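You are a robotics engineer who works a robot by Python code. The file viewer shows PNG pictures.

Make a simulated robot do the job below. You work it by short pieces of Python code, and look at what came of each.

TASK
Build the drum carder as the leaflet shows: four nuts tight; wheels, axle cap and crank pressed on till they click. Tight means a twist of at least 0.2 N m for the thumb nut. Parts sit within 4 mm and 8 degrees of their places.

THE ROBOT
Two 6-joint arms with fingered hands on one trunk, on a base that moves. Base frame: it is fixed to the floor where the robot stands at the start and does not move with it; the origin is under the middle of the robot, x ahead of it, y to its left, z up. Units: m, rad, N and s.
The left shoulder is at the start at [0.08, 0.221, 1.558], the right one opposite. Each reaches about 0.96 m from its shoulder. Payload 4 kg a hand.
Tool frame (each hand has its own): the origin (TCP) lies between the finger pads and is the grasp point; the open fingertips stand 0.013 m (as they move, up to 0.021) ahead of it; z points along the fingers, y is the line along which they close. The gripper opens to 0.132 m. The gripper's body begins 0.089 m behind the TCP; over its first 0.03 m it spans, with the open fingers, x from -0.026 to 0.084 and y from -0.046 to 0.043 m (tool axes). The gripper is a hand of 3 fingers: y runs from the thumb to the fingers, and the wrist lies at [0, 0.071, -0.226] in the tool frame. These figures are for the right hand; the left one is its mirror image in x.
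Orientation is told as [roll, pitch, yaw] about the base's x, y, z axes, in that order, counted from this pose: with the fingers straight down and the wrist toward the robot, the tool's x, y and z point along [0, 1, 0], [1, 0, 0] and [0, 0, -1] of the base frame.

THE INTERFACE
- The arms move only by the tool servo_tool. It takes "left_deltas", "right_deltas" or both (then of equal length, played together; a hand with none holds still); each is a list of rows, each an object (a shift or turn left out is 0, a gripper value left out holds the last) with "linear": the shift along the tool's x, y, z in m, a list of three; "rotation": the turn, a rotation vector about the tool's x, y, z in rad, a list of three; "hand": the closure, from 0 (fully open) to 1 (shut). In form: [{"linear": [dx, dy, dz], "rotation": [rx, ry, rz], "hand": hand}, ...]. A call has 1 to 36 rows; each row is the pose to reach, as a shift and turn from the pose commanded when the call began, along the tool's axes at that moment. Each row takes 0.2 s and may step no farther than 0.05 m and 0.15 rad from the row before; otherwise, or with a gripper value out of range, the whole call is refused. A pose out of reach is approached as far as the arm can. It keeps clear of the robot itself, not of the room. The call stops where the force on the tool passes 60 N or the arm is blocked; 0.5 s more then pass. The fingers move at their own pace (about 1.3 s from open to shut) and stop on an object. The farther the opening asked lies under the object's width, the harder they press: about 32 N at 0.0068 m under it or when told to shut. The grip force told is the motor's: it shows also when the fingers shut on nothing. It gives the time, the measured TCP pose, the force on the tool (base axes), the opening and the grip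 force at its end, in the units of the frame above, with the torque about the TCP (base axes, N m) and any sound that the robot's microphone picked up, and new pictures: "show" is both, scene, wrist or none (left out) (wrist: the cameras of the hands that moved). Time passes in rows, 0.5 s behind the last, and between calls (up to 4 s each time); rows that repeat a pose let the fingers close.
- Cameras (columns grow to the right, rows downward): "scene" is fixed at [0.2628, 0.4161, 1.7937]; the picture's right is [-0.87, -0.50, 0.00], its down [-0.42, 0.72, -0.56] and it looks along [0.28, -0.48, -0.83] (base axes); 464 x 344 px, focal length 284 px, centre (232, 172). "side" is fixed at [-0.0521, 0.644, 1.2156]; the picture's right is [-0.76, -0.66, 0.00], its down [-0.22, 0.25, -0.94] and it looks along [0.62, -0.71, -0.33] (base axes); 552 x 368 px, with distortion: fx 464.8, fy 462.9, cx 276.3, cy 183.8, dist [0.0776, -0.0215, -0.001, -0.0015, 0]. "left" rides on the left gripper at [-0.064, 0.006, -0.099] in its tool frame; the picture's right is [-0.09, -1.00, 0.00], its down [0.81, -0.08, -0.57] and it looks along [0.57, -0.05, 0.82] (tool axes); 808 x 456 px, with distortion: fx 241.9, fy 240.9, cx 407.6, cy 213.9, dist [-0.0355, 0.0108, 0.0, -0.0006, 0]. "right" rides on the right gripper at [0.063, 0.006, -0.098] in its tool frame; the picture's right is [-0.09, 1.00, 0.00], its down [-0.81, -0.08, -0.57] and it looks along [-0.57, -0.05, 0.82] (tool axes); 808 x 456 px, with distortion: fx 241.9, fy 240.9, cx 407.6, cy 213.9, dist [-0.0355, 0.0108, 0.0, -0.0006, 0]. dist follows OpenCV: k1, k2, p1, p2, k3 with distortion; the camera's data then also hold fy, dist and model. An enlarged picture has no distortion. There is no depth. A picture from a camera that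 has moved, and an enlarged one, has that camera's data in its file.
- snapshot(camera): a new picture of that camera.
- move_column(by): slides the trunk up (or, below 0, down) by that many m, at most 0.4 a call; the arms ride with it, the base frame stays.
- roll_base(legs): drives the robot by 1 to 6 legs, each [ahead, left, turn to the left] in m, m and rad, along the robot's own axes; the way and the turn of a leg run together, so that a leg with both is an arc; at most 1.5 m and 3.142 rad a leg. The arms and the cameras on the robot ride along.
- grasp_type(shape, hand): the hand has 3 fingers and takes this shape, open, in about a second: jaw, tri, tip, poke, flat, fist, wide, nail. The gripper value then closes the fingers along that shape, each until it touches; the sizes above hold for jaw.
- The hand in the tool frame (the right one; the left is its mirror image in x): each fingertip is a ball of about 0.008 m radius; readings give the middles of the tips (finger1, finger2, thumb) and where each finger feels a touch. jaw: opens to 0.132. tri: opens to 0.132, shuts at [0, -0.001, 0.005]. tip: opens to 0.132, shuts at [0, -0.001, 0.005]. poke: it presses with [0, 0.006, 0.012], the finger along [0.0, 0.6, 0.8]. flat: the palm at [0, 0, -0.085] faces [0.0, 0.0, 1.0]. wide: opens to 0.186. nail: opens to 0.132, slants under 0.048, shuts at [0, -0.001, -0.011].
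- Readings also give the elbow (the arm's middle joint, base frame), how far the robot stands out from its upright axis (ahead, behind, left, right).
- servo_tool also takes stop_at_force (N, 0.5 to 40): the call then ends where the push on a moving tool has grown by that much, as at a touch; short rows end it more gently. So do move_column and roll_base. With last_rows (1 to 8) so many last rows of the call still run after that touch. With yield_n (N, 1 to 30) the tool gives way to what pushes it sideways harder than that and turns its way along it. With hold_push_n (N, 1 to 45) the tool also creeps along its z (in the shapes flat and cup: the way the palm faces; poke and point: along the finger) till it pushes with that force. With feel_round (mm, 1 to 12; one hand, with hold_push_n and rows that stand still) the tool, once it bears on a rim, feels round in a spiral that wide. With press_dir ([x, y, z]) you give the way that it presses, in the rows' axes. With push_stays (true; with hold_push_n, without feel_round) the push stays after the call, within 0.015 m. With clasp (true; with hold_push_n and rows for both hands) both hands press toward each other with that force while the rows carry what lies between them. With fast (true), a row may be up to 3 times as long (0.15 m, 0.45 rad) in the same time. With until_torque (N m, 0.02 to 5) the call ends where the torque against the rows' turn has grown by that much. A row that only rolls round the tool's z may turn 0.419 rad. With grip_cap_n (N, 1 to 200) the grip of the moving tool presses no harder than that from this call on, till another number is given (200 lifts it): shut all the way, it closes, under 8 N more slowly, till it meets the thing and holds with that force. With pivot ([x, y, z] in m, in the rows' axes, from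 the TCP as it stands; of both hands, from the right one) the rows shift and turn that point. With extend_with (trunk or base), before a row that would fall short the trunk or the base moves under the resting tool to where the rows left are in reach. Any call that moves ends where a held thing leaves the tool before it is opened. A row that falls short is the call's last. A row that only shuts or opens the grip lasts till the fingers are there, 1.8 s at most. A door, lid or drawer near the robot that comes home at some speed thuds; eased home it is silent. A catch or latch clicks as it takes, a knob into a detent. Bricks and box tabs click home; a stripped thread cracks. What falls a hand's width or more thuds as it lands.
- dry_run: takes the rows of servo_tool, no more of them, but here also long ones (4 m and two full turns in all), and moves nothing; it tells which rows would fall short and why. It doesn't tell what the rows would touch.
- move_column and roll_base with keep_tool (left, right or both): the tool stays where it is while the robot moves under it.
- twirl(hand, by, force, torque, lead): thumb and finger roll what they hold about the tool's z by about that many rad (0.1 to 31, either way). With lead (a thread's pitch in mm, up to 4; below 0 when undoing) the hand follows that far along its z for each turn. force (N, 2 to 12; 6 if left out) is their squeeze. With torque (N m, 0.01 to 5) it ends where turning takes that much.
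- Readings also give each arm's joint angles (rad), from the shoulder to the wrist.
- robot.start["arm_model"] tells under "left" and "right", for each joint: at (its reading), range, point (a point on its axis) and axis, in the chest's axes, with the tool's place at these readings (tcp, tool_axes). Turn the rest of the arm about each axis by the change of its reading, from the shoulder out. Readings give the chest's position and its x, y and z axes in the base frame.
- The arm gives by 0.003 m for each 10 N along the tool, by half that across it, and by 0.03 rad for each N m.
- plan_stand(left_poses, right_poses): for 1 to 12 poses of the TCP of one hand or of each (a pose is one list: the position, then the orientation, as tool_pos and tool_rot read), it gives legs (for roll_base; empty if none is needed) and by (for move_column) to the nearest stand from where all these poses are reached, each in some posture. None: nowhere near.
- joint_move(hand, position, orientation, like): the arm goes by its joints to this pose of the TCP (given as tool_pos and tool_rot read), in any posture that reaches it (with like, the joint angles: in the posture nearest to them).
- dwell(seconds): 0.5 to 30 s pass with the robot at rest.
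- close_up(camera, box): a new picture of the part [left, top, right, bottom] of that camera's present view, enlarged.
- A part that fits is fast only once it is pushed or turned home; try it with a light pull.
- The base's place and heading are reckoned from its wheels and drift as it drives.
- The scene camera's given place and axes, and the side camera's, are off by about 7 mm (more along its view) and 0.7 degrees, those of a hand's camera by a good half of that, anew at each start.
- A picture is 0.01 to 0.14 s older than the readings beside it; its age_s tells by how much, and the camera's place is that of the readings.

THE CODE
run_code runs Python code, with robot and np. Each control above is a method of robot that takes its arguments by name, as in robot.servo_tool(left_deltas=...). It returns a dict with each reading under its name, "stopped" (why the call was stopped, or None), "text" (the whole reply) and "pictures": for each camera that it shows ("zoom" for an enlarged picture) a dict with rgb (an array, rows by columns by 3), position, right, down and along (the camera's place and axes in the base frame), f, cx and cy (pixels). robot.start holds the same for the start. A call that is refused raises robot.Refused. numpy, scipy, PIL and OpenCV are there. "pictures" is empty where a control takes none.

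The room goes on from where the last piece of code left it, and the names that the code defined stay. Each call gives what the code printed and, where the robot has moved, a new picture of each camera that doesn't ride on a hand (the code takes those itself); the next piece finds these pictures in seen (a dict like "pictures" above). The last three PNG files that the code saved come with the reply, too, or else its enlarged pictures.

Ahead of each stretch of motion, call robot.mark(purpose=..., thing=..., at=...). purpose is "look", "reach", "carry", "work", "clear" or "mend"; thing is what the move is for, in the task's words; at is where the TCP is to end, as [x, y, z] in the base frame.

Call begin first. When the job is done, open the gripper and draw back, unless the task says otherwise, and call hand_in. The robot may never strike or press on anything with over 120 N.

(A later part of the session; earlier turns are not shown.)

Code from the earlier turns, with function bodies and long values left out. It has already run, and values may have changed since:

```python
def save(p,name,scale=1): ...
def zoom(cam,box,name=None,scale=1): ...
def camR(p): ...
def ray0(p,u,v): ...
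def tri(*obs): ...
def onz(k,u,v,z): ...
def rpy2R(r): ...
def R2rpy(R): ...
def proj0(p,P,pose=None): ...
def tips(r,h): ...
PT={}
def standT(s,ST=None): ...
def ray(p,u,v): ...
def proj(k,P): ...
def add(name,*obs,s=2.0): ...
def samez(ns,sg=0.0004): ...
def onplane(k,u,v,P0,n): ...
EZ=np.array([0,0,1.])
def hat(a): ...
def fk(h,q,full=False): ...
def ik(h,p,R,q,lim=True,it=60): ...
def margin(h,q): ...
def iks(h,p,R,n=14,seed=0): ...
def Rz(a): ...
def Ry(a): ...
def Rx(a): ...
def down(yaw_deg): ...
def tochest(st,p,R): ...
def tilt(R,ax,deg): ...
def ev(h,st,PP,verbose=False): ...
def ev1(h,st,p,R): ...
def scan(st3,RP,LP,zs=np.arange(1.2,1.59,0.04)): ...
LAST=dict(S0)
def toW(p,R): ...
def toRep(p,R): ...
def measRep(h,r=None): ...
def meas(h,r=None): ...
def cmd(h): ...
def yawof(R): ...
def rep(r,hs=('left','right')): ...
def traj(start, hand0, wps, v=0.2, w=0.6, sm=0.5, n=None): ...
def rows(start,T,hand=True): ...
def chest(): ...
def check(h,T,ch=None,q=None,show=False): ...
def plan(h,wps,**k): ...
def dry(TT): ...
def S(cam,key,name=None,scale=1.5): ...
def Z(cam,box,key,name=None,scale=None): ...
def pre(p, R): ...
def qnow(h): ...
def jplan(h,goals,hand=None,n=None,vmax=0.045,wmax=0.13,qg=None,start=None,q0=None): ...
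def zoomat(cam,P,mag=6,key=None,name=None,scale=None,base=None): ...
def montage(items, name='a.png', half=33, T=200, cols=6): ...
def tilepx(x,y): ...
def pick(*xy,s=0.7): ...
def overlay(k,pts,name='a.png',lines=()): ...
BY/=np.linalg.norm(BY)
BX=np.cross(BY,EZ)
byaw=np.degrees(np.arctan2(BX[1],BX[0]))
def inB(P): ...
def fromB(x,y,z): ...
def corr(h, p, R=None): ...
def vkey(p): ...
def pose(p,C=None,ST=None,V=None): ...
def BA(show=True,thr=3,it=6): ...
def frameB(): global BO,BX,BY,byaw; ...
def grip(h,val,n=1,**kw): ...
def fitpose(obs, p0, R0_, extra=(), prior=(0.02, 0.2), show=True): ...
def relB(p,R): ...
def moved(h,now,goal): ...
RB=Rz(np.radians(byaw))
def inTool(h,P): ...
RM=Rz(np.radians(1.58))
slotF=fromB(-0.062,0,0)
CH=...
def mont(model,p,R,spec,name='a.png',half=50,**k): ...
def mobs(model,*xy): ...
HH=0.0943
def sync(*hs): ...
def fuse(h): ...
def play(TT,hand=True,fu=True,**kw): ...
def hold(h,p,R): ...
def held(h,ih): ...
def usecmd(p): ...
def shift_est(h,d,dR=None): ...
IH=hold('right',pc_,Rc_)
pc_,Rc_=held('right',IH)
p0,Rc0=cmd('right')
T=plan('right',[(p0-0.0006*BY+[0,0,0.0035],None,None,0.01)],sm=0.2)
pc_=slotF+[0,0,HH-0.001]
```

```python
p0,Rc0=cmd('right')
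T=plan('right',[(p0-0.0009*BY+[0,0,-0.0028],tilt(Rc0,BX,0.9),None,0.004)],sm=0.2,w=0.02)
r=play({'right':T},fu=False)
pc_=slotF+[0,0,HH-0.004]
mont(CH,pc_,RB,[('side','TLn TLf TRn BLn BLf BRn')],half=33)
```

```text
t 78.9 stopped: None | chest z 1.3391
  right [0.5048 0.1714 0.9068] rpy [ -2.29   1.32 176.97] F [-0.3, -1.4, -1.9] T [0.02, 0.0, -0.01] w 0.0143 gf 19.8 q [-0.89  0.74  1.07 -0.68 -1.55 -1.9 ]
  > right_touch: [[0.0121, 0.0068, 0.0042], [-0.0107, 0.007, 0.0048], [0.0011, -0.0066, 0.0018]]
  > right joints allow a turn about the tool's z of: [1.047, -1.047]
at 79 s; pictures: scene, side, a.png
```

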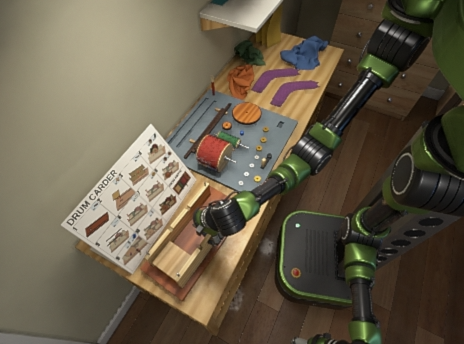

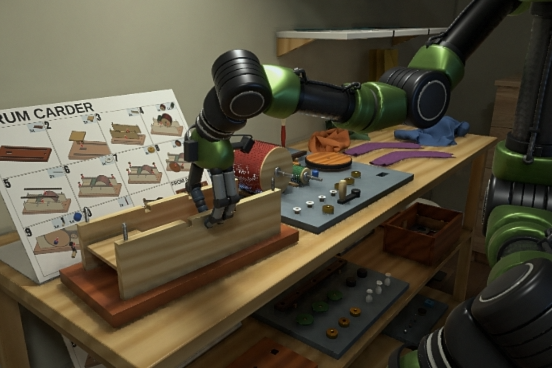

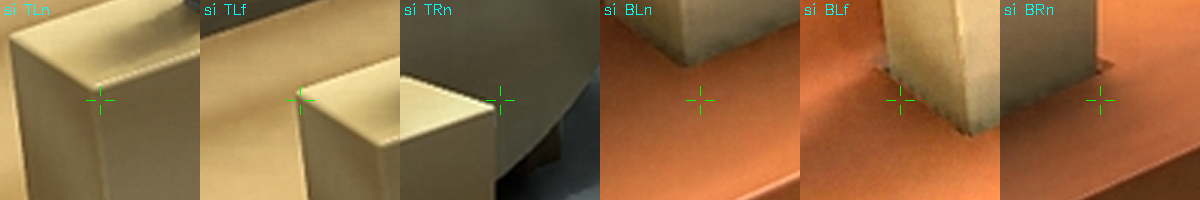

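```python
p0,Rc0=cmd('right')
robot.mark(purpose='work',thing='side wall',at=[float(p0[0]),float(p0[1]),float(p0[2]-0.01)])
T=plan('right',[(p0-0.0005*BY-[0,0,0.0155],None,None,0.02)],sm=0.2)
r=play({'right':T},stop_at_force=12,fu=False)
mont(CH,slotF+[0,0,HH-0.014],RB,[('side','TLn TLf TRn'),('scene','TLn TLf sL')],half=33)
overlay('r6',{'a':PT['smallaxle']},'b.png')
```

```text
t 80.3 stopped: None | chest z 1.3391
  right [0.5046 0.17   0.8959] rpy [ -2.52   1.49 176.97] F [-1.6, -1.5, 7.2] T [-0.04, 0.02, 0.05] w 0.0143 gf 20.2 q [-0.89  0.73  1.05 -0.68 -1.53 -1.87]
  > right_touch: [[0.0116, 0.0065, 0.0035], [-0.0115, 0.0065, 0.0047], [0.0004, -0.0067, 0.0026]]
  > right joints allow a turn about the tool's z of: [0.873, -1.047]
at 80 s; pictures: scene, side, a.png, b.png
```

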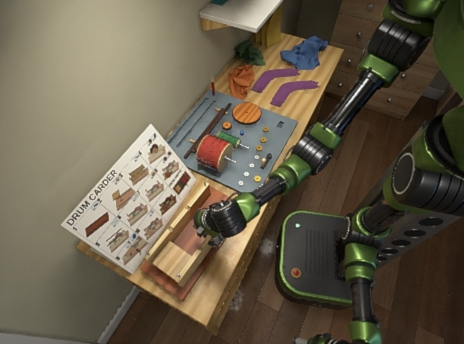

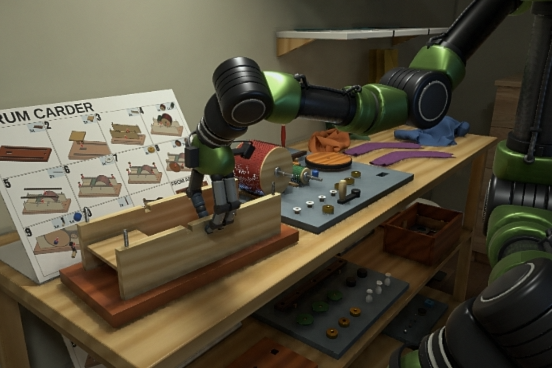

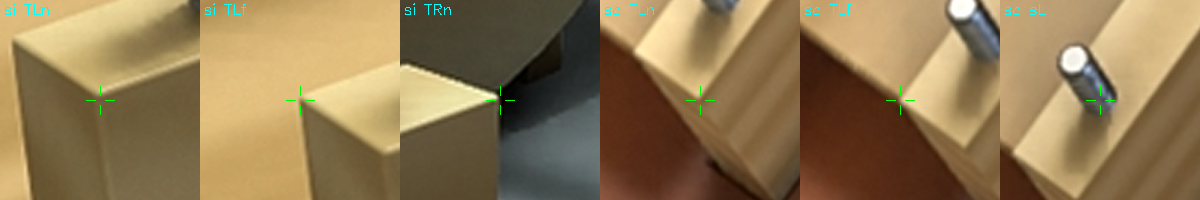

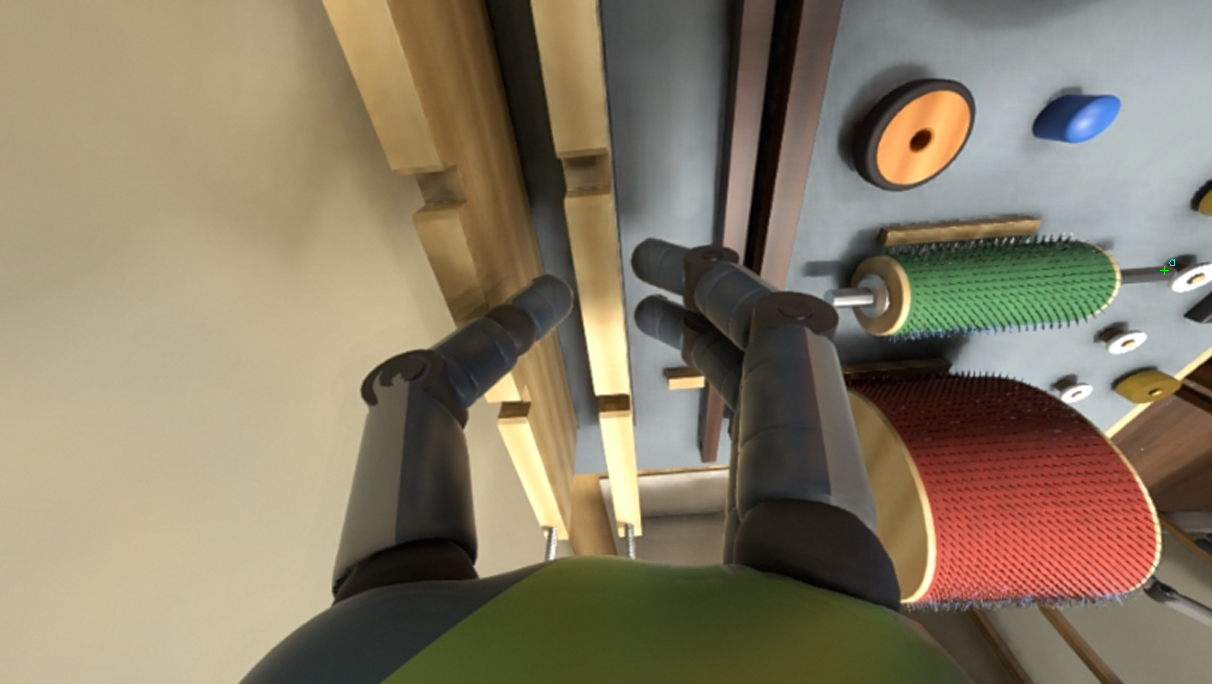

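```python
def circ(c,ax,r,n=60):
    ax=np.asarray(ax,float)/np.linalg.norm(ax); a=np.cross(ax,[0.01,0.02,1.]) if abs(ax[2])<0.9 else np.cross(ax,[1.,0,0]); a/=np.linalg.norm(a); b=np.cross(ax,a)
    return [np.asarray(c)+r*(a*np.cos(t)+b*np.sin(t)) for t in np.linspace(0,2*np.pi,n)]
def drumlines(c,ax,r,hl=0.05,cl=0.0545):
    return [circ(c-hl*ax,ax,r),circ(c+hl*ax,ax,r),circ(c-cl*ax,ax,0.0105),circ(c+cl*ax,ax,0.0105),circ(c-cl*ax,ax,0.005),circ(c-0.071*ax,ax,0.005),circ(c-0.099*ax,ax,0.004),circ(c+0.075*ax,ax,0.005)]
print(tri(('sd7',843,535),('sc9',736,569)),tri(('sd7',1052,590),('sc9',899,643)),tri(('sd7',1255,595),('sc9',966,336)),tri(('sd2',342,370),('sc9',1118,399)),tri(('r3',791,253),('sc9',519,152)))
MX=RM[:,0]; MY=RM[:,1]
cS=np.array([0.6825,-0.2575,0.8437]); cL=np.array([0.6803,-0.1432,0.8822])
for k,n in (('sc9','a.png'),('sd7','b.png'),('r6','c.png')): overlay(k,{},n,drumlines(cS,MX,0.021)+drumlines(cL,MX,0.060))
```

```text
(array([ 0.626 , -0.1454,  0.8822]), [0.2, 0.2]) (array([ 0.5826, -0.1461,  0.8821]), [0.1, 0.1]) (array([ 0.6282, -0.2601,  0.843 ]), [0.0, 0.0]) (array([ 0.5855, -0.2605,  0.844 ]), [0.0, 0.0]) (array([ 0.756 , -0.2556,  0.8447]), [0.6, 0.6])
at 80 s; pictures: a.png, b.png, c.png
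```

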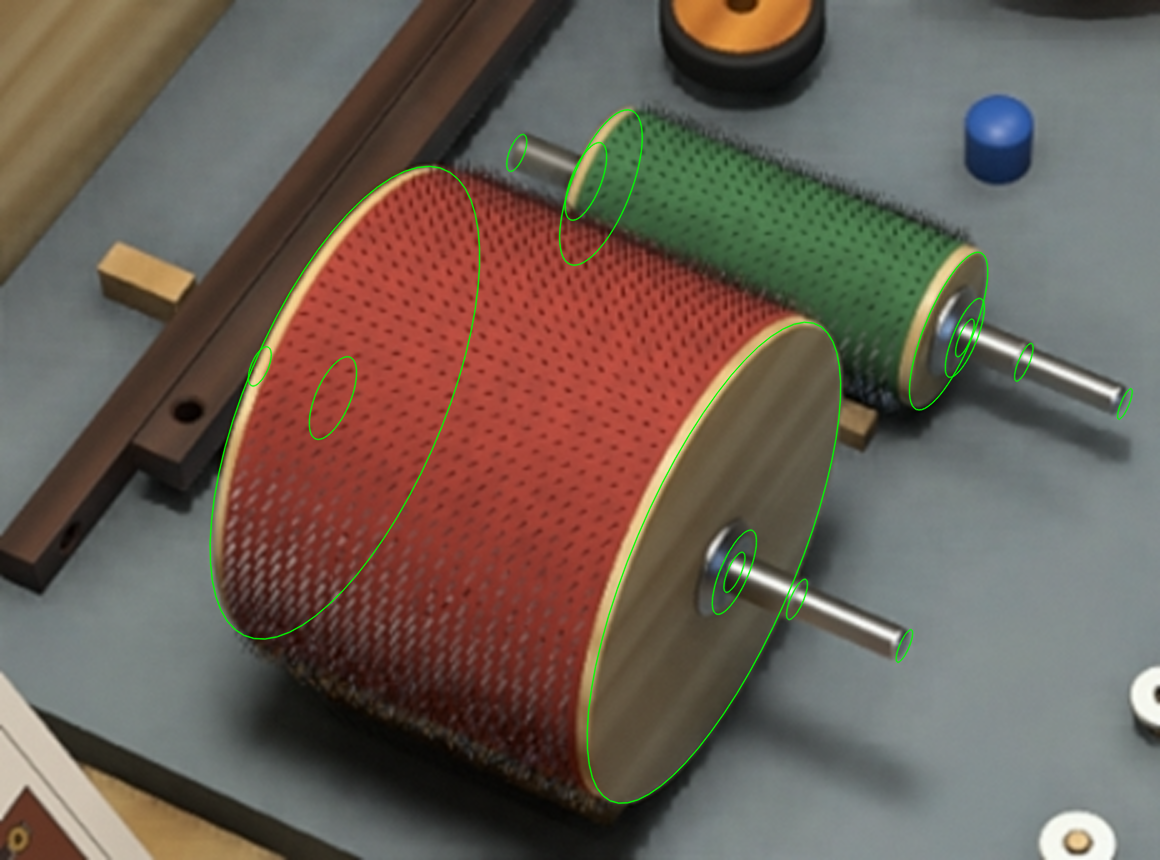

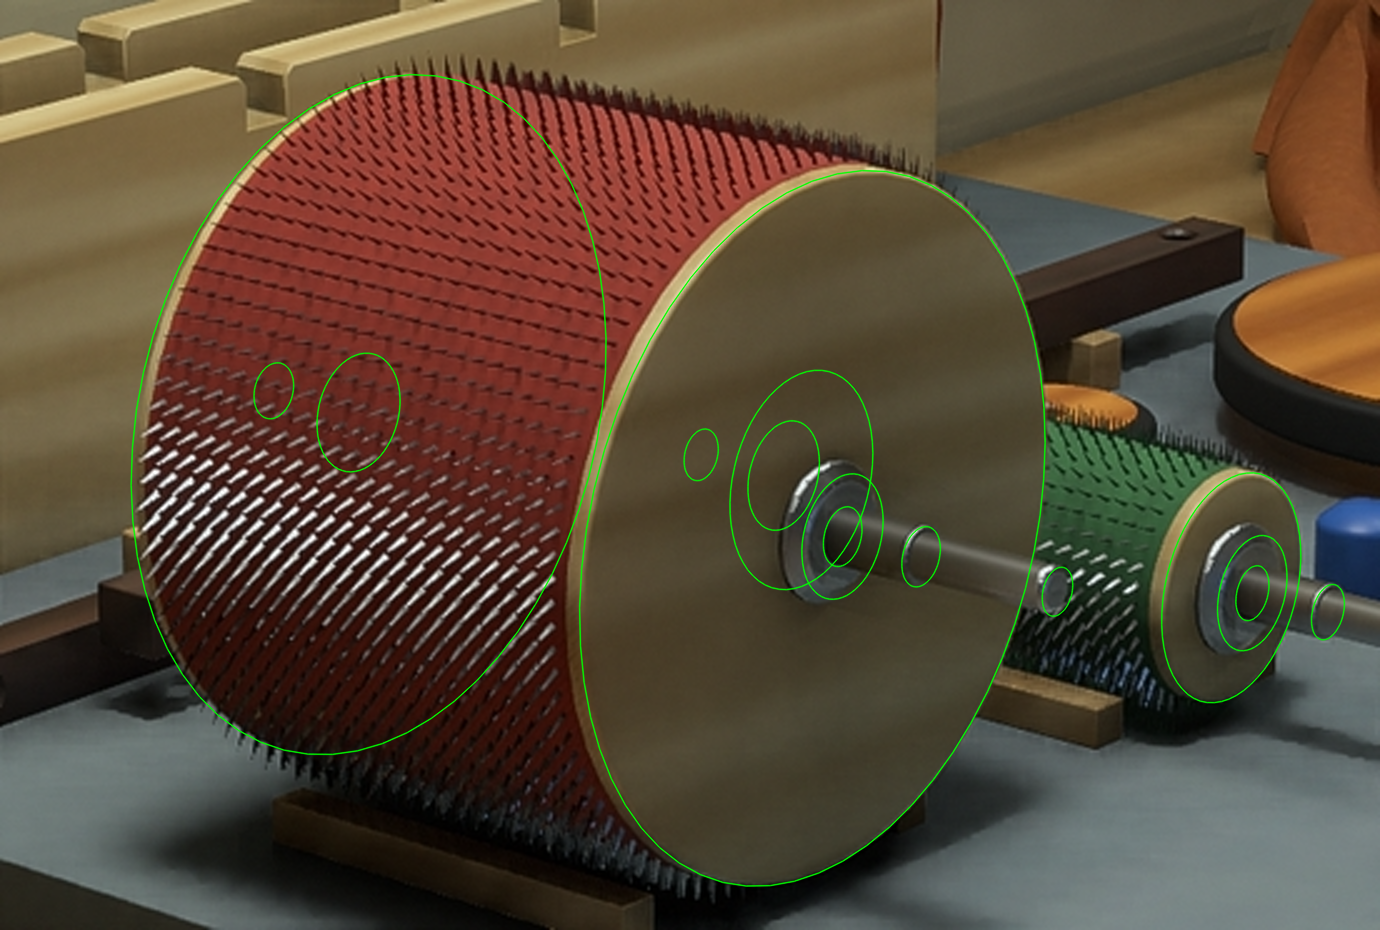

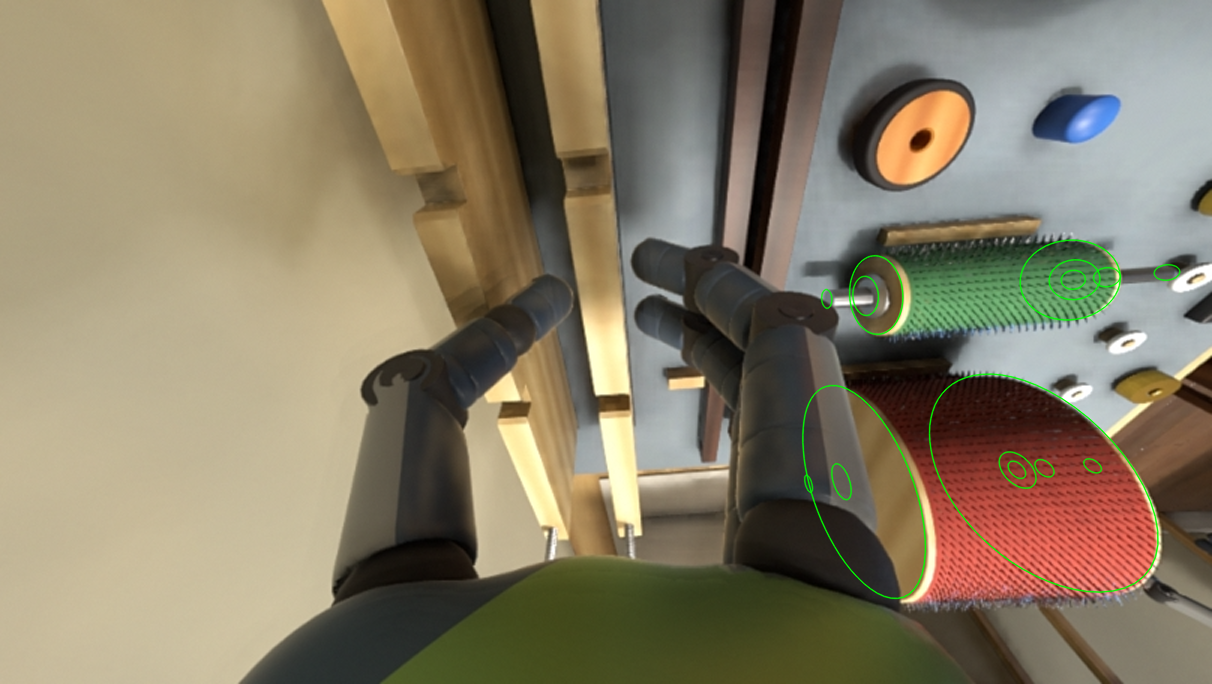

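```python
print('chock+ end',tri(('sd7',1121,699),('sc9',879,413)),tri(('sd7',1096,712),('sc9',866,433)),onz('sd7',1096,749,0.818))
print('chock- r6',[onz('r6',u,v,0.826) for u,v in [(886,231),(1040,217),(888,245),(1040,231)]])
print('chock- r3',[onz('r3',u,v,0.826) for u,v in [(835,197),(960,188),(836,210),(958,202)]])
Z('scene',[212,118,252,148],'sc12','a.png'); overlay('r2',{},'b.png')
```

```text
chock+ end (array([ 0.6421, -0.2401,  0.8253]), [0.3, 0.3]) (array([ 0.6421, -0.2334,  0.8246]), [0.4, 0.4]) [ 0.6416 -0.2322  0.818 ]
chock- r6 [array([ 0.7248, -0.2846,  0.826 ]), array([ 0.6452, -0.2877,  0.826 ]), array([ 0.7207, -0.2764,  0.826 ]), array([ 0.6403, -0.2797,  0.826 ])]
chock- r3 [array([ 0.7256, -0.2858,  0.826 ]), array([ 0.6442, -0.288 ,  0.826 ]), array([ 0.7224, -0.277 ,  0.826 ]), array([ 0.6409, -0.2787,  0.826 ])]
at 80 s; pictures: a.png, b.png
```

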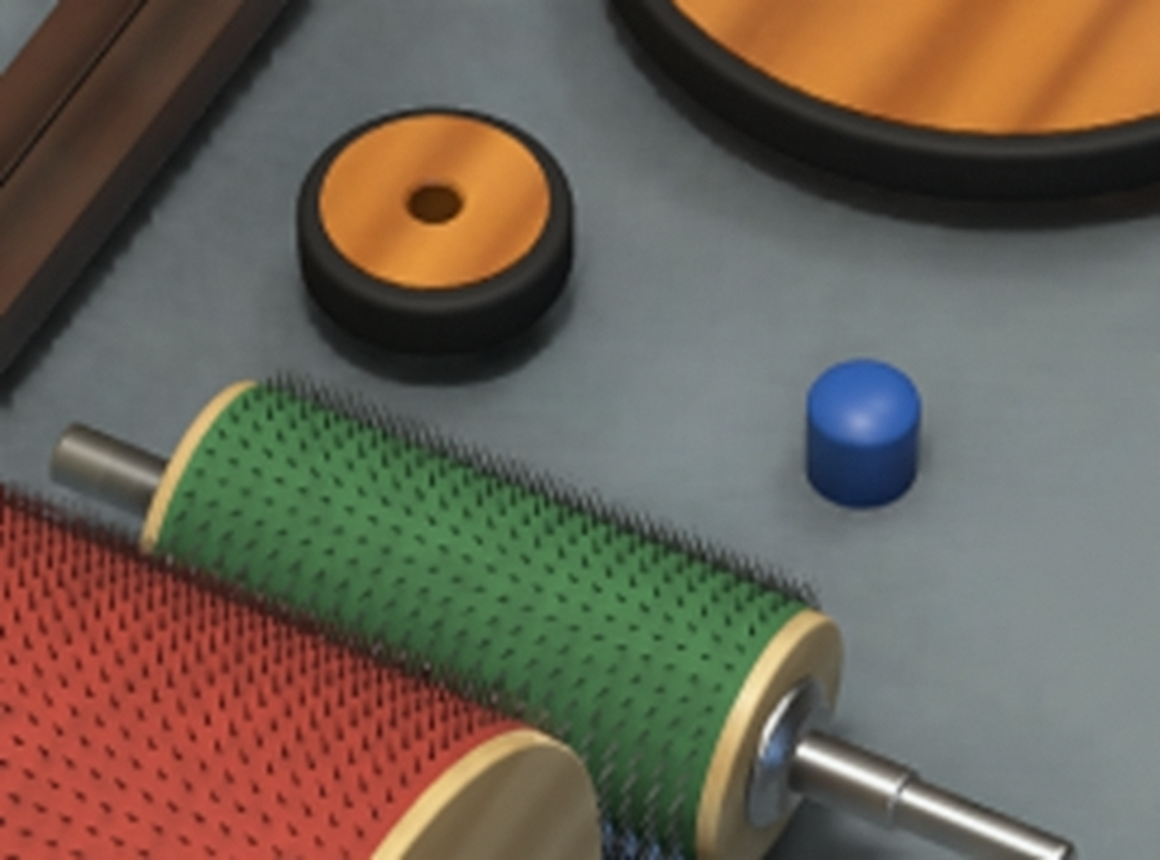

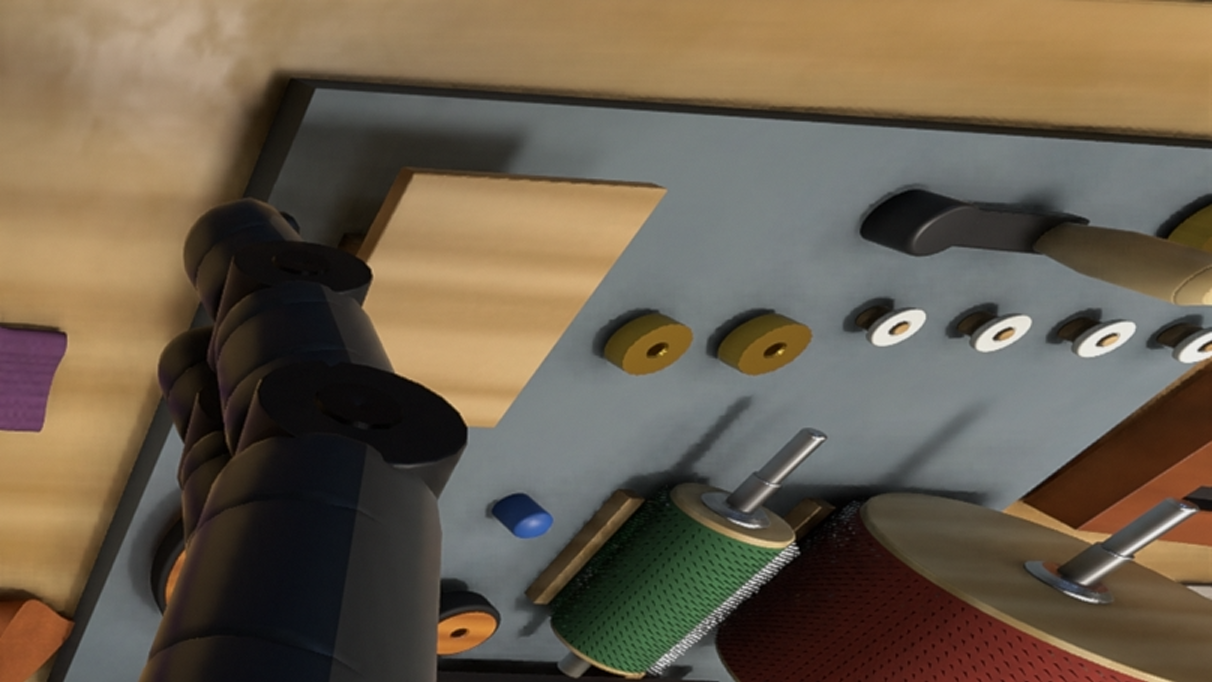

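```python
cS=np.array([0.6824,-0.2575,0.8437]); cL=np.array([0.680,-0.1432,0.8822])
RgS=tilt(down(91.58),MX,32); gS=cS-0.0128*RgS[:,2]-0.002*MX
ZAX=HH-0.014-0.0055
nS=fromB(0,0.0465,ZAX); nL=fromB(0,-0.0465,ZAX)
pc,Rcc=chest()
for dz in (0.04,0.06):
    ch=(pc+[0,0,dz],Rcc); print(dz)
    T=traj((np.array([0.5046,0.17,0.96]),down(177)),0.8,[([0.53,-0.10,0.96],tilt(down(150),MX,15)),([0.58,-0.27,0.945],tilt(down(115),MX,30)),(gS-0.07*RgS[:,2],RgS),(gS,None)])
    q=check('right',T,ch)
    RpS=Rz(np.radians(byaw-1.58))@RgS; pS=nS-0.0128*RpS[:,2]
    T=traj((gS,RgS),0.8,[(gS-0.05*RgS[:,2],None),([0.60,-0.285,0.935],tilt(RgS,EZ,18)),([0.545,-0.17,0.955],tilt(RgS,EZ,40)),([0.555,0.03,0.96],tilt(RgS,EZ,35)),(pS+[0,-0.02,0.045],tilt(RpS,EZ,4)),(pS+[0,0,0.028],RpS),(pS,None)])
    q=check('right',T,ch,q,show=dz>0.05)
```

```text
0.04
 check right 20 rows; margin(row,joint) (np.float64(-0.015), 15, 4) max dq 0.19 ik err 0.0 q end [ 0.14  0.23  1.62 -0.14 -1.88 -1.42]
 check right 22 rows; margin(row,joint) (np.float64(-0.138), 8, 4) max dq 0.16 ik err 0.0 q end [-0.68  0.93  0.61 -0.06 -1.66 -0.47]
0.06
 check right 20 rows; margin(row,joint) (np.float64(0.04), 15, 4) max dq 0.19 ik err 0.0 q end [ 0.14  0.22  1.57 -0.14 -1.82 -1.41]
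    0 [ 0.6807 -0.2682  0.8608] [ 0.15  0.22  1.59 -0.14 -1.84 -1.42] 0.0 elbow [ 0.3494 -0.401   1.043 ]
    1 [ 0.6782 -0.2782  0.8783] [ 0.17  0.22  1.65 -0.14 -1.89 -1.46] 0.0 elbow [ 0.3489 -0.4036  1.0427]
    2 [ 0.665  -0.2865  0.8995] [ 0.18  0.2   1.73 -0.15 -1.95 -1.53] 0.0 elbow [ 0.3432 -0.4064  1.0407]
    3 [ 0.6391 -0.2878  0.9167] [ 0.17  0.17  1.83 -0.15 -2.   -1.63] 0.0 elbow [ 0.3299 -0.4081  1.0367]
    4 [ 0.6123 -0.28    0.9289] [ 0.14  0.13  1.92 -0.15 -2.03 -1.72] 0.0 elbow [ 0.3171 -0.4077  1.0335]
    5 [ 0.5895 -0.2589  0.9386] [ 0.07  0.12  1.96 -0.15 -2.06 -1.78] 0.0 elbow [ 0.3106 -0.4035  1.0322]
    6 [ 0.5725 -0.2275  0.945 ] [-0.02  0.13  1.97 -0.16 -2.08 -1.8 ] 0.0 elbow [ 0.3112 -0.3953  1.033 ]
    7 [ 0.5571 -0.1918  0.9508] [-0.11  0.15  1.96 -0.16 -2.09 -1.81] 0.0 elbow [ 0.3155 -0.3835  1.0351]
    8 [ 0.5489 -0.1564  0.9544] [-0.2   0.19  1.92 -0.16 -2.09 -1.78] 0.0 elbow [ 0.3231 -0.3692  1.039 ]
    9 [ 0.5476 -0.1175  0.9563] [-0.28  0.24  1.85 -0.16 -2.09 -1.71] 0.0 elbow [ 0.334  -0.3509  1.0453]
    10 [ 0.5495 -0.0799  0.9573] [-0.34  0.3   1.77 -0.16 -2.07 -1.63] 0.0 elbow [ 0.3449 -0.3312  1.0535]
    11 [ 0.5514 -0.0423  0.9582] [-0.39  0.37  1.68 -0.15 -2.06 -1.55] 0.0 elbow [ 0.3552 -0.31    1.0637]
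    12 [ 0.5534 -0.003   0.9591] [-0.45  0.44  1.57 -0.15 -2.03 -1.48] 0.0 elbow [ 0.3651 -0.2866  1.0767]
    13 [0.5555 0.0313 0.9594] [-0.49  0.5   1.47 -0.15 -2.   -1.38] 0.0 elbow [ 0.3722 -0.2662  1.0894]
    14 [0.558  0.0636 0.9589] [-0.53  0.56  1.37 -0.14 -1.98 -1.24] 0.0 elbow [ 0.377  -0.2475  1.1021]
    15 [0.5605 0.0921 0.958 ] [-0.56  0.61  1.28 -0.13 -1.96 -1.08] 0.0 elbow [ 0.38   -0.2311  1.1142]
    16 [0.5631 0.122  0.957 ] [-0.59  0.67  1.18 -0.11 -1.93 -0.92] 0.0 elbow [ 0.3831 -0.2125  1.1295]
    17 [0.5656 0.1505 0.9561] [-0.62  0.74  1.05 -0.1  -1.89 -0.77] 0.0 elbow [ 0.3861 -0.1935  1.1475]
    18 [0.5677 0.1795 0.9499] [-0.65  0.82  0.89 -0.08 -1.82 -0.62] 0.0 elbow [ 0.3891 -0.1724  1.1709]
    19 [0.5687 0.1985 0.9338] [-0.67  0.89  0.7  -0.07 -1.71 -0.51] 0.0 elbow [ 0.3922 -0.1558  1.1931]
    20 [0.5689 0.2069 0.9168] [-0.68  0.95  0.54 -0.06 -1.61 -0.47] 0.0 elbow [ 0.3955 -0.1444  1.2118]
    21 [0.5689 0.2072 0.9099] [-0.68  0.96  0.49 -0.06 -1.58 -0.47] 0.0 elbow [ 0.3968 -0.142   1.2167]
 check right 22 rows; margin(row,joint) (np.float64(-0.083), 8, 4) max dq 0.18 ik err 0.0 q end [-0.68  0.96  0.49 -0.06 -1.58 -0.47]
at 80 s; pictures: none, as the robot has not moved
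```

```python
ch=(pc+[0,0,0.055],Rcc)
def sdpath(p0,R0_,extra=25,yw=20):
    def P(c,t,y): R=tilt(tilt(R0_,MX,t),EZ,y); return (np.array(c)-0.0128*R[:,2],R)
    return [(p0-0.03*R0_[:,2],None,None,0.08),P([0.64,-0.285,0.915],8,10),P([0.555,-0.23,0.95],extra*0.8,yw),P([0.545,-0.10,0.96],extra,yw*0.7),P([0.558,0.05,0.96],extra*0.8,0),P(nS+[0,-0.02,0.05],3,byaw-1.58),P(nS+[0,0,0.026],0,byaw-1.58)+(None,0.1)]
for ex,yw in ((15,20),(25,20),(25,35),(35,20)):
    T=traj((gS,RgS),0.8,sdpath(gS,RgS,ex,yw)); print(ex,yw); check('right',T,ch,np.array([0.14,0.22,1.57,-0.14,-1.82,-1.41]))
```

```text
15 20
 check right 22 rows; margin(row,joint) (np.float64(-0.113), 8, 4) max dq 0.2 ik err 0.0 q end [-0.68  0.92  0.66 -0.06 -1.71 -0.47]
25 20
 check right 22 rows; margin(row,joint) (np.float64(-0.076), 7, 4) max dq 0.22 ik err 0.0 q end [-0.68  0.92  0.66 -0.06 -1.71 -0.47]
25 35
 check right 23 rows; margin(row,joint) (np.float64(-0.101), 8, 4) max dq 0.23 ik err 0.0 q end [-0.68  0.92  0.66 -0.06 -1.71 -0.47]
35 20
 check right 22 rows; margin(row,joint) (np.float64(-0.05), 7, 4) max dq 0.24 ik err 0.0 q end [-0.68  0.92  0.66 -0.06 -1.71 -0.47]
at 80 s; pictures: none, as the robot has not moved
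```

```python
def ease(h,T,ch=None,q=None,lim=-1.94):
    pc,Rc=ch or chest(); q=qnow(h) if q is None else q; Q=[]
    for p,R,_ in T:
        q,e=ik(h,Rc.T@(p-pc),Rc.T@R,q,lim=False); Q.append(q)
    Q=np.array(Q); d=np.maximum(0,lim-Q[:,4])
    if d.max()<=0: return T
    dd=np.array([max(d[j]*np.exp(-((i-j)/3.0)**2) for j in range(len(d))) for i in range(len(d))]); n=len(d)
    dd*=np.minimum(1,np.minimum(np.arange(n)+0.5,n-1-np.arange(n))/3.0); out=[]
    for q,e,(p,R,hd) in zip(Q,dd,T):
        q=q.copy(); q[4]+=e; a,b=fk(h,q); out.append((Rc@a+pc,Rc@b,hd))
    return out
def sdpath(p0,R0_):
    def P(c,t,y): R=tilt(tilt(R0_,MX,t),EZ,y); return (np.array(c)-0.0128*R[:,2],R)
    return [(p0-0.03*R0_[:,2],None,None,0.08),P([0.66,-0.29,0.93],5,0),P([0.63,-0.23,0.985],12,0),P([0.61,-0.10,0.988],15,0),P([0.575,0.04,0.965],12,-3),P(nS+[0,-0.02,0.05],3,byaw-1.58),P(nS+[0,0,0.026],0,byaw-1.58)+(None,0.1)]
q0=np.array([0.14,0.22,1.57,-0.14,-1.82,-1.41])
T=ease('right',traj((gS,RgS),0.8,sdpath(gS,RgS),v=0.18),ch,q0); check('right',T,ch,q0)
for p,R,_ in T:
    c=p+0.0128*R[:,2]; ax=-R[:,0]; print(c,'front tip',c-0.0975*ax,'back',c+0.074*ax)
```

```text
check right 23 rows; margin(row,joint) (np.float64(0.067), 6, 4) max dq 0.19 ik err 0.0 q end [-0.68  0.92  0.66 -0.06 -1.71 -0.47]
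[ 0.6811 -0.259   0.8463] front tip [ 0.5837 -0.2617  0.846 ] back [ 0.7551 -0.2569  0.8465]
[ 0.685  -0.2633  0.8544] front tip [ 0.5875 -0.2662  0.8525] back [ 0.7589 -0.261   0.8558]
[ 0.6911 -0.2697  0.871 ] front tip [ 0.5938 -0.273   0.8656] back [ 0.765  -0.2671  0.8752]
[ 0.6961 -0.2771  0.8975] front tip [ 0.5992 -0.2808  0.887 ] back [ 0.7696 -0.2743  0.9055]
[ 0.6952 -0.2763  0.927 ] front tip [ 0.5989 -0.2797  0.9124] back [ 0.7683 -0.2737  0.9381]
[ 0.6928 -0.2619  0.9549] front tip [ 0.5971 -0.2646  0.9363] back [ 0.7654 -0.26    0.969 ]
[ 0.6852 -0.2337  0.9792] front tip [ 0.5899 -0.2352  0.9587] back [ 0.7576 -0.2326  0.9948]
[ 0.679  -0.2012  0.9949] front tip [ 0.584  -0.2016  0.9732] back [ 0.7512 -0.2008  1.0114]
[ 0.6693 -0.164   1.0008] front tip [ 0.5739 -0.1641  0.9805] back [ 0.7416 -0.164   1.0163]
[ 0.6586 -0.1287  1.002 ] front tip [ 0.5628 -0.1286  0.9839] back [ 0.7313 -0.1287  1.0157]
[ 0.6472 -0.0945  1.0014] front tip [ 0.5509 -0.0945  0.9859] back [ 0.7202 -0.0945  1.0132]
[ 0.6347 -0.0596  0.9982] front tip [ 0.5381 -0.0593  0.985 ] back [ 0.7081 -0.0598  1.0082]
[ 0.6216 -0.0278  0.992 ] front tip [ 0.5247 -0.0269  0.9812] back [ 0.6951 -0.0285  1.0002]
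[0.6088 0.0034 0.9852] front tip [0.5117 0.005  0.9765] back [0.6825 0.0022 0.9918]
[0.5964 0.0358 0.9779] front tip [0.4991 0.0382 0.9712] back [0.6702 0.034  0.983 ]
[0.5871 0.066  0.9711] front tip [0.4898 0.0691 0.9663] back [0.661  0.0638 0.9747]
[0.5814 0.0986 0.965 ] front tip [0.484  0.1022 0.9617] back [0.6553 0.0959 0.9675]
[0.5775 0.1298 0.9599] front tip [0.4801 0.1339 0.9577] back [0.6514 0.1267 0.9615]
[0.5741 0.1608 0.9549] front tip [0.4767 0.1656 0.9536] back [0.648  0.1572 0.9559]
[0.5716 0.188  0.9472] front tip [0.4743 0.1932 0.9465] back [0.6455 0.184  0.9477]
[0.5699 0.2045 0.9367] front tip [0.4725 0.21   0.9365] back [0.6437 0.2003 0.9368]
[0.5694 0.2117 0.9279] front tip [0.472  0.2173 0.9279] back [0.6433 0.2075 0.9279]
[0.5693 0.2139 0.925 ] front tip [0.4719 0.2195 0.925 ] back [0.6432 0.2097 0.925 ]
at 80 s; pictures: none, as the robot has not moved
```

```python
robot.mark(purpose='clear',thing='side wall',at=[0.505,0.17,0.955])
p0,Rc0=cmd('right')
r=play({'right':[(p0+[0,0,0.003],Rc0,0.85),(p0+[0,0,0.006],Rc0,0.75),(p0+[0,0,0.012],Rc0,0.7)]},fu=False)
def column(by):
    z0=LAST['chest position'][2]; r=robot.move_column(by=by); rep(r); sync(); return r
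r=column(0.055)
pre_=gS-0.045*RgS[:,2]
T=ease('right',plan('right',[([0.53,-0.02,0.965],tilt(down(160),MX,10),0.575),([0.565,-0.24,0.96],tilt(down(122),MX,27)),(gS-0.09*RgS[:,2]+[-0.01,0,0],RgS),(pre_,None,None,0.1)],v=0.22))
check('right',T); r=robot.dry_run(right_deltas=rows(cmd('right'),T)); print(r['text']); print(np.array([t[0] for t in T]))
```

```text
t 81.5 stopped: None | chest z 1.3392
  right [0.5048 0.172  0.9022] rpy [ -2.35   1.26 176.86] F [0.3, 0.7, -0.6] T [-0.01, -0.06, 0.0] w 0.0399 gf 0.0 q [-0.9   0.74  1.07 -0.68 -1.55 -1.89]
  > right joints allow a turn about the tool's z of: [1.047, -1.047]
t 82.7 stopped: None | chest z 1.3936
  left [0.0678 0.2802 0.8255] rpy [   0.23    0.17 -172.02] F [0.7, -0.2, 0.4] T [-0.01, 0.0, -0.02] w 0.1033 gf 0.1 q [ 1.49 -0.23  2.    0.72 -1.82  1.6 ]
  right [0.5038 0.171  0.9573] rpy [ -2.35   1.26 176.86] F [-0.4, 0.1, -0.4] T [0.04, 0.01, -0.01] w 0.0402 gf 0.0 q [-0.89  0.73  1.07 -0.68 -1.54 -1.89]
 check right 20 rows; margin(row,joint) (np.float64(0.065), 19, 4) max dq 0.19 ik err 0.0 q end [ 0.19  0.23  1.69 -0.15 -1.94 -1.48]
every row is in reach
right fingertips at the last pose, as now bent (base frame): [[0.667, -0.26, 0.901], [0.691, -0.259, 0.901], [0.681, -0.307, 0.872]]
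[[ 0.505   0.1619  0.9577]
 [ 0.5084  0.1372  0.9587]
 [ 0.514   0.0961  0.9603]
 [ 0.52    0.0527  0.9621]
 [ 0.5257  0.0119  0.9636]
 [ 0.5316 -0.0286  0.9643]
 [ 0.5375 -0.0663  0.964 ]
 [ 0.5435 -0.1025  0.9632]
 [ 0.5495 -0.1367  0.9626]
 [ 0.5564 -0.1726  0.962 ]
 [ 0.565  -0.2075  0.9615]
 [ 0.58   -0.2344  0.9594]
 [ 0.6029 -0.2553  0.9548]
 [ 0.6313 -0.2712  0.9486]
 [ 0.6575 -0.2878  0.9417]
 [ 0.6796 -0.2998  0.9339]
 [ 0.6908 -0.3021  0.9215]
 [ 0.6882 -0.2952  0.9061]
 [ 0.684  -0.2899  0.8963]
 [ 0.6812 -0.2882  0.8927]]
at 83 s; pictures: scene, side
```

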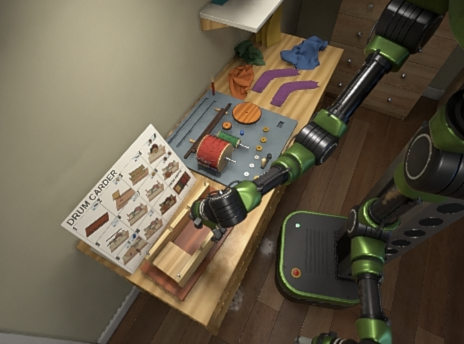

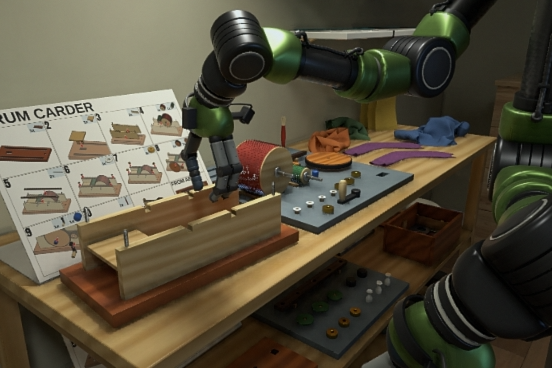

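```python
robot.mark(purpose='reach',thing='small drum',at=[float(x) for x in gS])
r=play({'right':T}); print('cmd-meas',cmd('right')[0]-meas('right')[0],LAST['right_fingertips'])
p=S('right','r11'); usecmd(p); overlay('r11',['smallwheel','cap','railhole1','railhole'],'a.png',drumlines(cS,MX,0.021,0.0495,0.0535)+drumlines(cL,MX,0.060,0.0495,0.0535)[:1])
montage([('right',n,PT[n]) for n in ['smallwheel','bigwheel','railhole1','railhole']],'b.png',half=60)
```

```text
t 87.6 stopped: None | chest z 1.395
  right [ 0.6852 -0.2867  0.8916] rpy [  0.17 -32.31  91.83] F [-0.6, 0.1, 0.0] T [0.02, 0.01, -0.04] w 0.0559 gf 0.1 q [ 0.19  0.23  1.7  -0.14 -1.94 -1.48]
  > right joints allow a turn about the tool's z of: [0.0, -1.571]
cmd-meas [-0.002  -0.0007  0.0006] [[0.0118, 0.035, 0.0045], [-0.0118, 0.0358, 0.005], [-0.0003, -0.0358, 0.0042]]
at 88 s; pictures: scene, side, a.png, b.png
```

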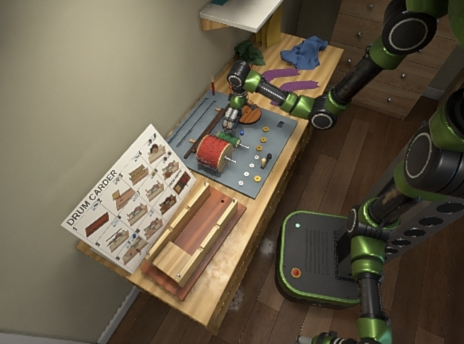

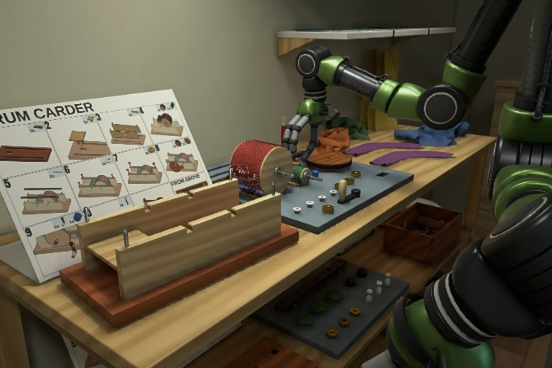

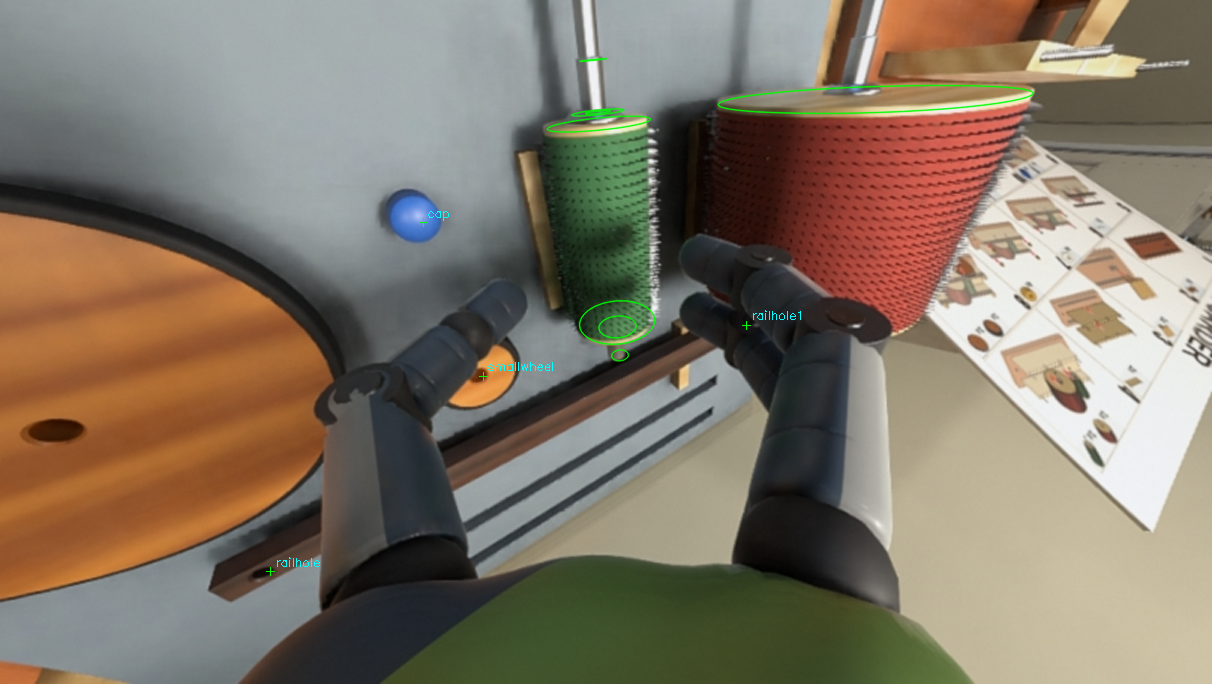

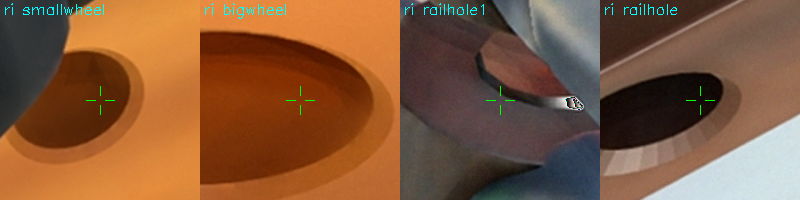

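```python
shift_est('right',[0.001,0.0013,-0.0005])
T=plan('right',[(gS-0.02*RgS[:,2],RgS,None,0.025),(gS,None,None,0.025)],sm=0.2)
r=play({'right':T},stop_at_force=4)
if not r['stopped']:
    p,R=cmd('right'); r=play({'right':[(p,R,0.65),(p,R,0.72),(p,R,0.8),(p,R,0.8)]},grip_cap_n=22); print(LAST['right_fingertips'])
S('right','r12','a.png')
```

```text
t 90.1 stopped: None | chest z 1.3951
  right [ 0.6801 -0.2663  0.8528] rpy [  0.17 -32.26  91.37] F [0.5, 0.3, 0.9] T [0.03, 0.02, 0.03] w 0.0559 gf 0.1 q [ 0.14  0.21  1.61 -0.14 -1.84 -1.41]
  > right joints allow a turn about the tool's z of: [0.175, -1.571]
t 91.5 stopped: None | chest z 1.3951
  right [ 0.6789 -0.2642  0.8543] rpy [  0.17 -32.14  91.37] F [1.3, 0.0, 0.5] T [-0.05, 0.03, -0.02] w 0.0469 gf 21.8 q [ 0.14  0.21  1.61 -0.14 -1.85 -1.41]
  > left_mean force: [0.0, -0.14, -0.14]
  > right_mean force: [0.03, 0.44, 0.43]
  > right_touch: [[0.0124, 0.0264, 0.006], [-0.0123, 0.0271, 0.0059], [0.0005, -0.0238, 0.0041]]
  > right joints allow a turn about the tool's z of: [0.175, -1.571]
[[0.0117, 0.0314, 0.005], [-0.0128, 0.0319, 0.005], [0.0003, -0.03, 0.0027]]
at 92 s; pictures: scene, side, a.png
```

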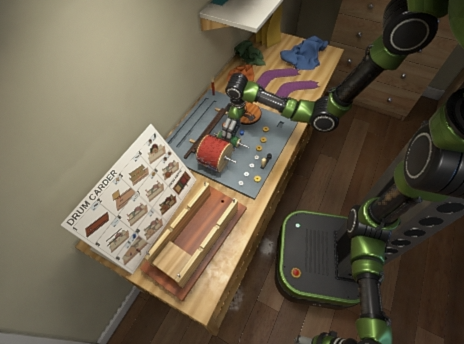

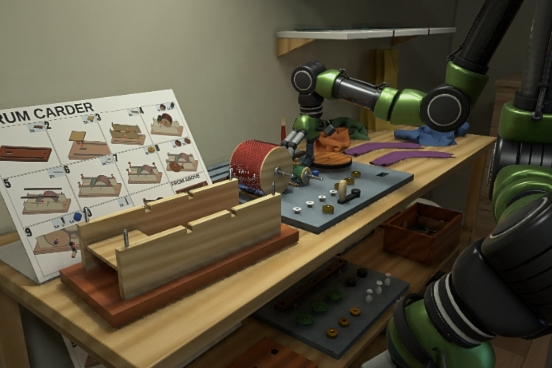

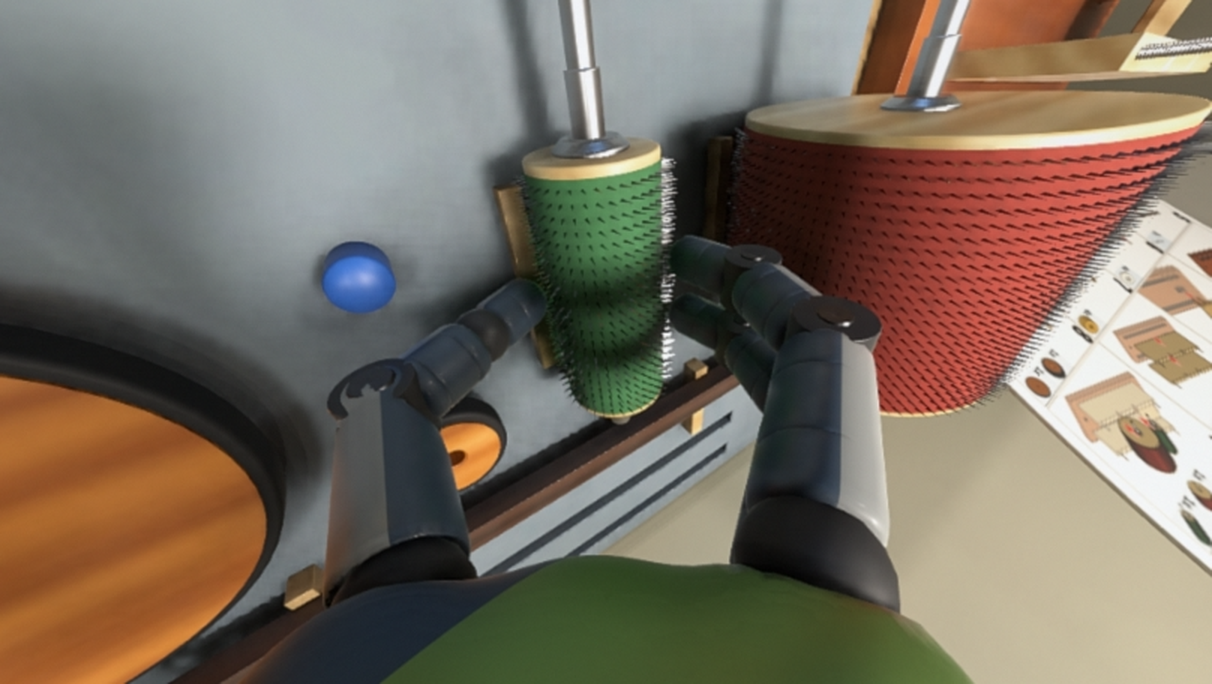

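```python
p0,Rc0=cmd('right'); IHs=hold('right',cS,RM)
def sdpath(p0,R0_):
    def P(c,t,y): R=tilt(tilt(R0_,MX,t),EZ,y); return (np.array(c)-R@IHs[0],R)
    return [(p0-0.03*R0_[:,2],None,None,0.06),P([0.66,-0.29,0.93],5,0),P([0.63,-0.23,0.985],12,0),P([0.61,-0.10,0.988],15,0),P([0.575,0.04,0.965],12,-3),P(nS+[0,-0.02,0.05],3,byaw-1.58),P(nS+[0,0,0.026],0,byaw-1.58)+(None,0.1)]
T=ease('right',plan('right',sdpath(p0,Rc0),v=0.17)); check('right',T)
r=robot.dry_run(right_deltas=rows(cmd('right'),T)); print(r['text'])
if 'fall short' not in r['text']:
    robot.mark(purpose='carry',thing='small drum',at=[float(x) for x in nS-RgS[:,2]*0.0128])
    r=play({'right':T}); print('cmd-meas',cmd('right')[0]-meas('right')[0])
    pd,Rd=held('right',IHs); L_=drumlines(pd,Rd[:,0],0.021,0.0495,0.0535)
    p=S('right','r13'); usecmd(p); overlay('r13',{},'a.png',L_)
    zoomat('side',pd+[-0.01,0,-0.005],3.5,'sdD'); overlay('sdD',{},'b.png',L_); zoomat('scene',pd,5,'scD'); overlay('scD',{},'c.png',L_)
```

```text
check right 24 rows; margin(row,joint) (np.float64(0.067), 7, 4) max dq 0.19 ik err 0.0 q end [-0.69  0.91  0.68 -0.06 -1.71 -0.47]
every row is in reach
right fingertips at the last pose, as now bent (base frame): [[0.552, 0.238, 0.948], [0.576, 0.237, 0.948], [0.561, 0.184, 0.917]]
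t 97.0 stopped: None | chest z 1.3925
  right [0.5647 0.2075 0.9332] rpy [  0.   -32.2   86.79] F [0.5, -0.1, -2.6] T [-0.01, 0.01, 0.0] w 0.0457 gf 21.6 q [-0.69  0.89  0.73 -0.06 -1.74 -0.47]
  > right_touch: [[0.0123, 0.0248, 0.0062], [-0.012, 0.026, 0.006], [-0.0003, -0.0247, 0.0048]]
  > right joints allow a turn about the tool's z of: [3.491, -2.443]
cmd-meas [ 0.0015 -0.0003  0.002 ]
at 97 s; pictures: scene, side, a.png, b.png, c.png
```

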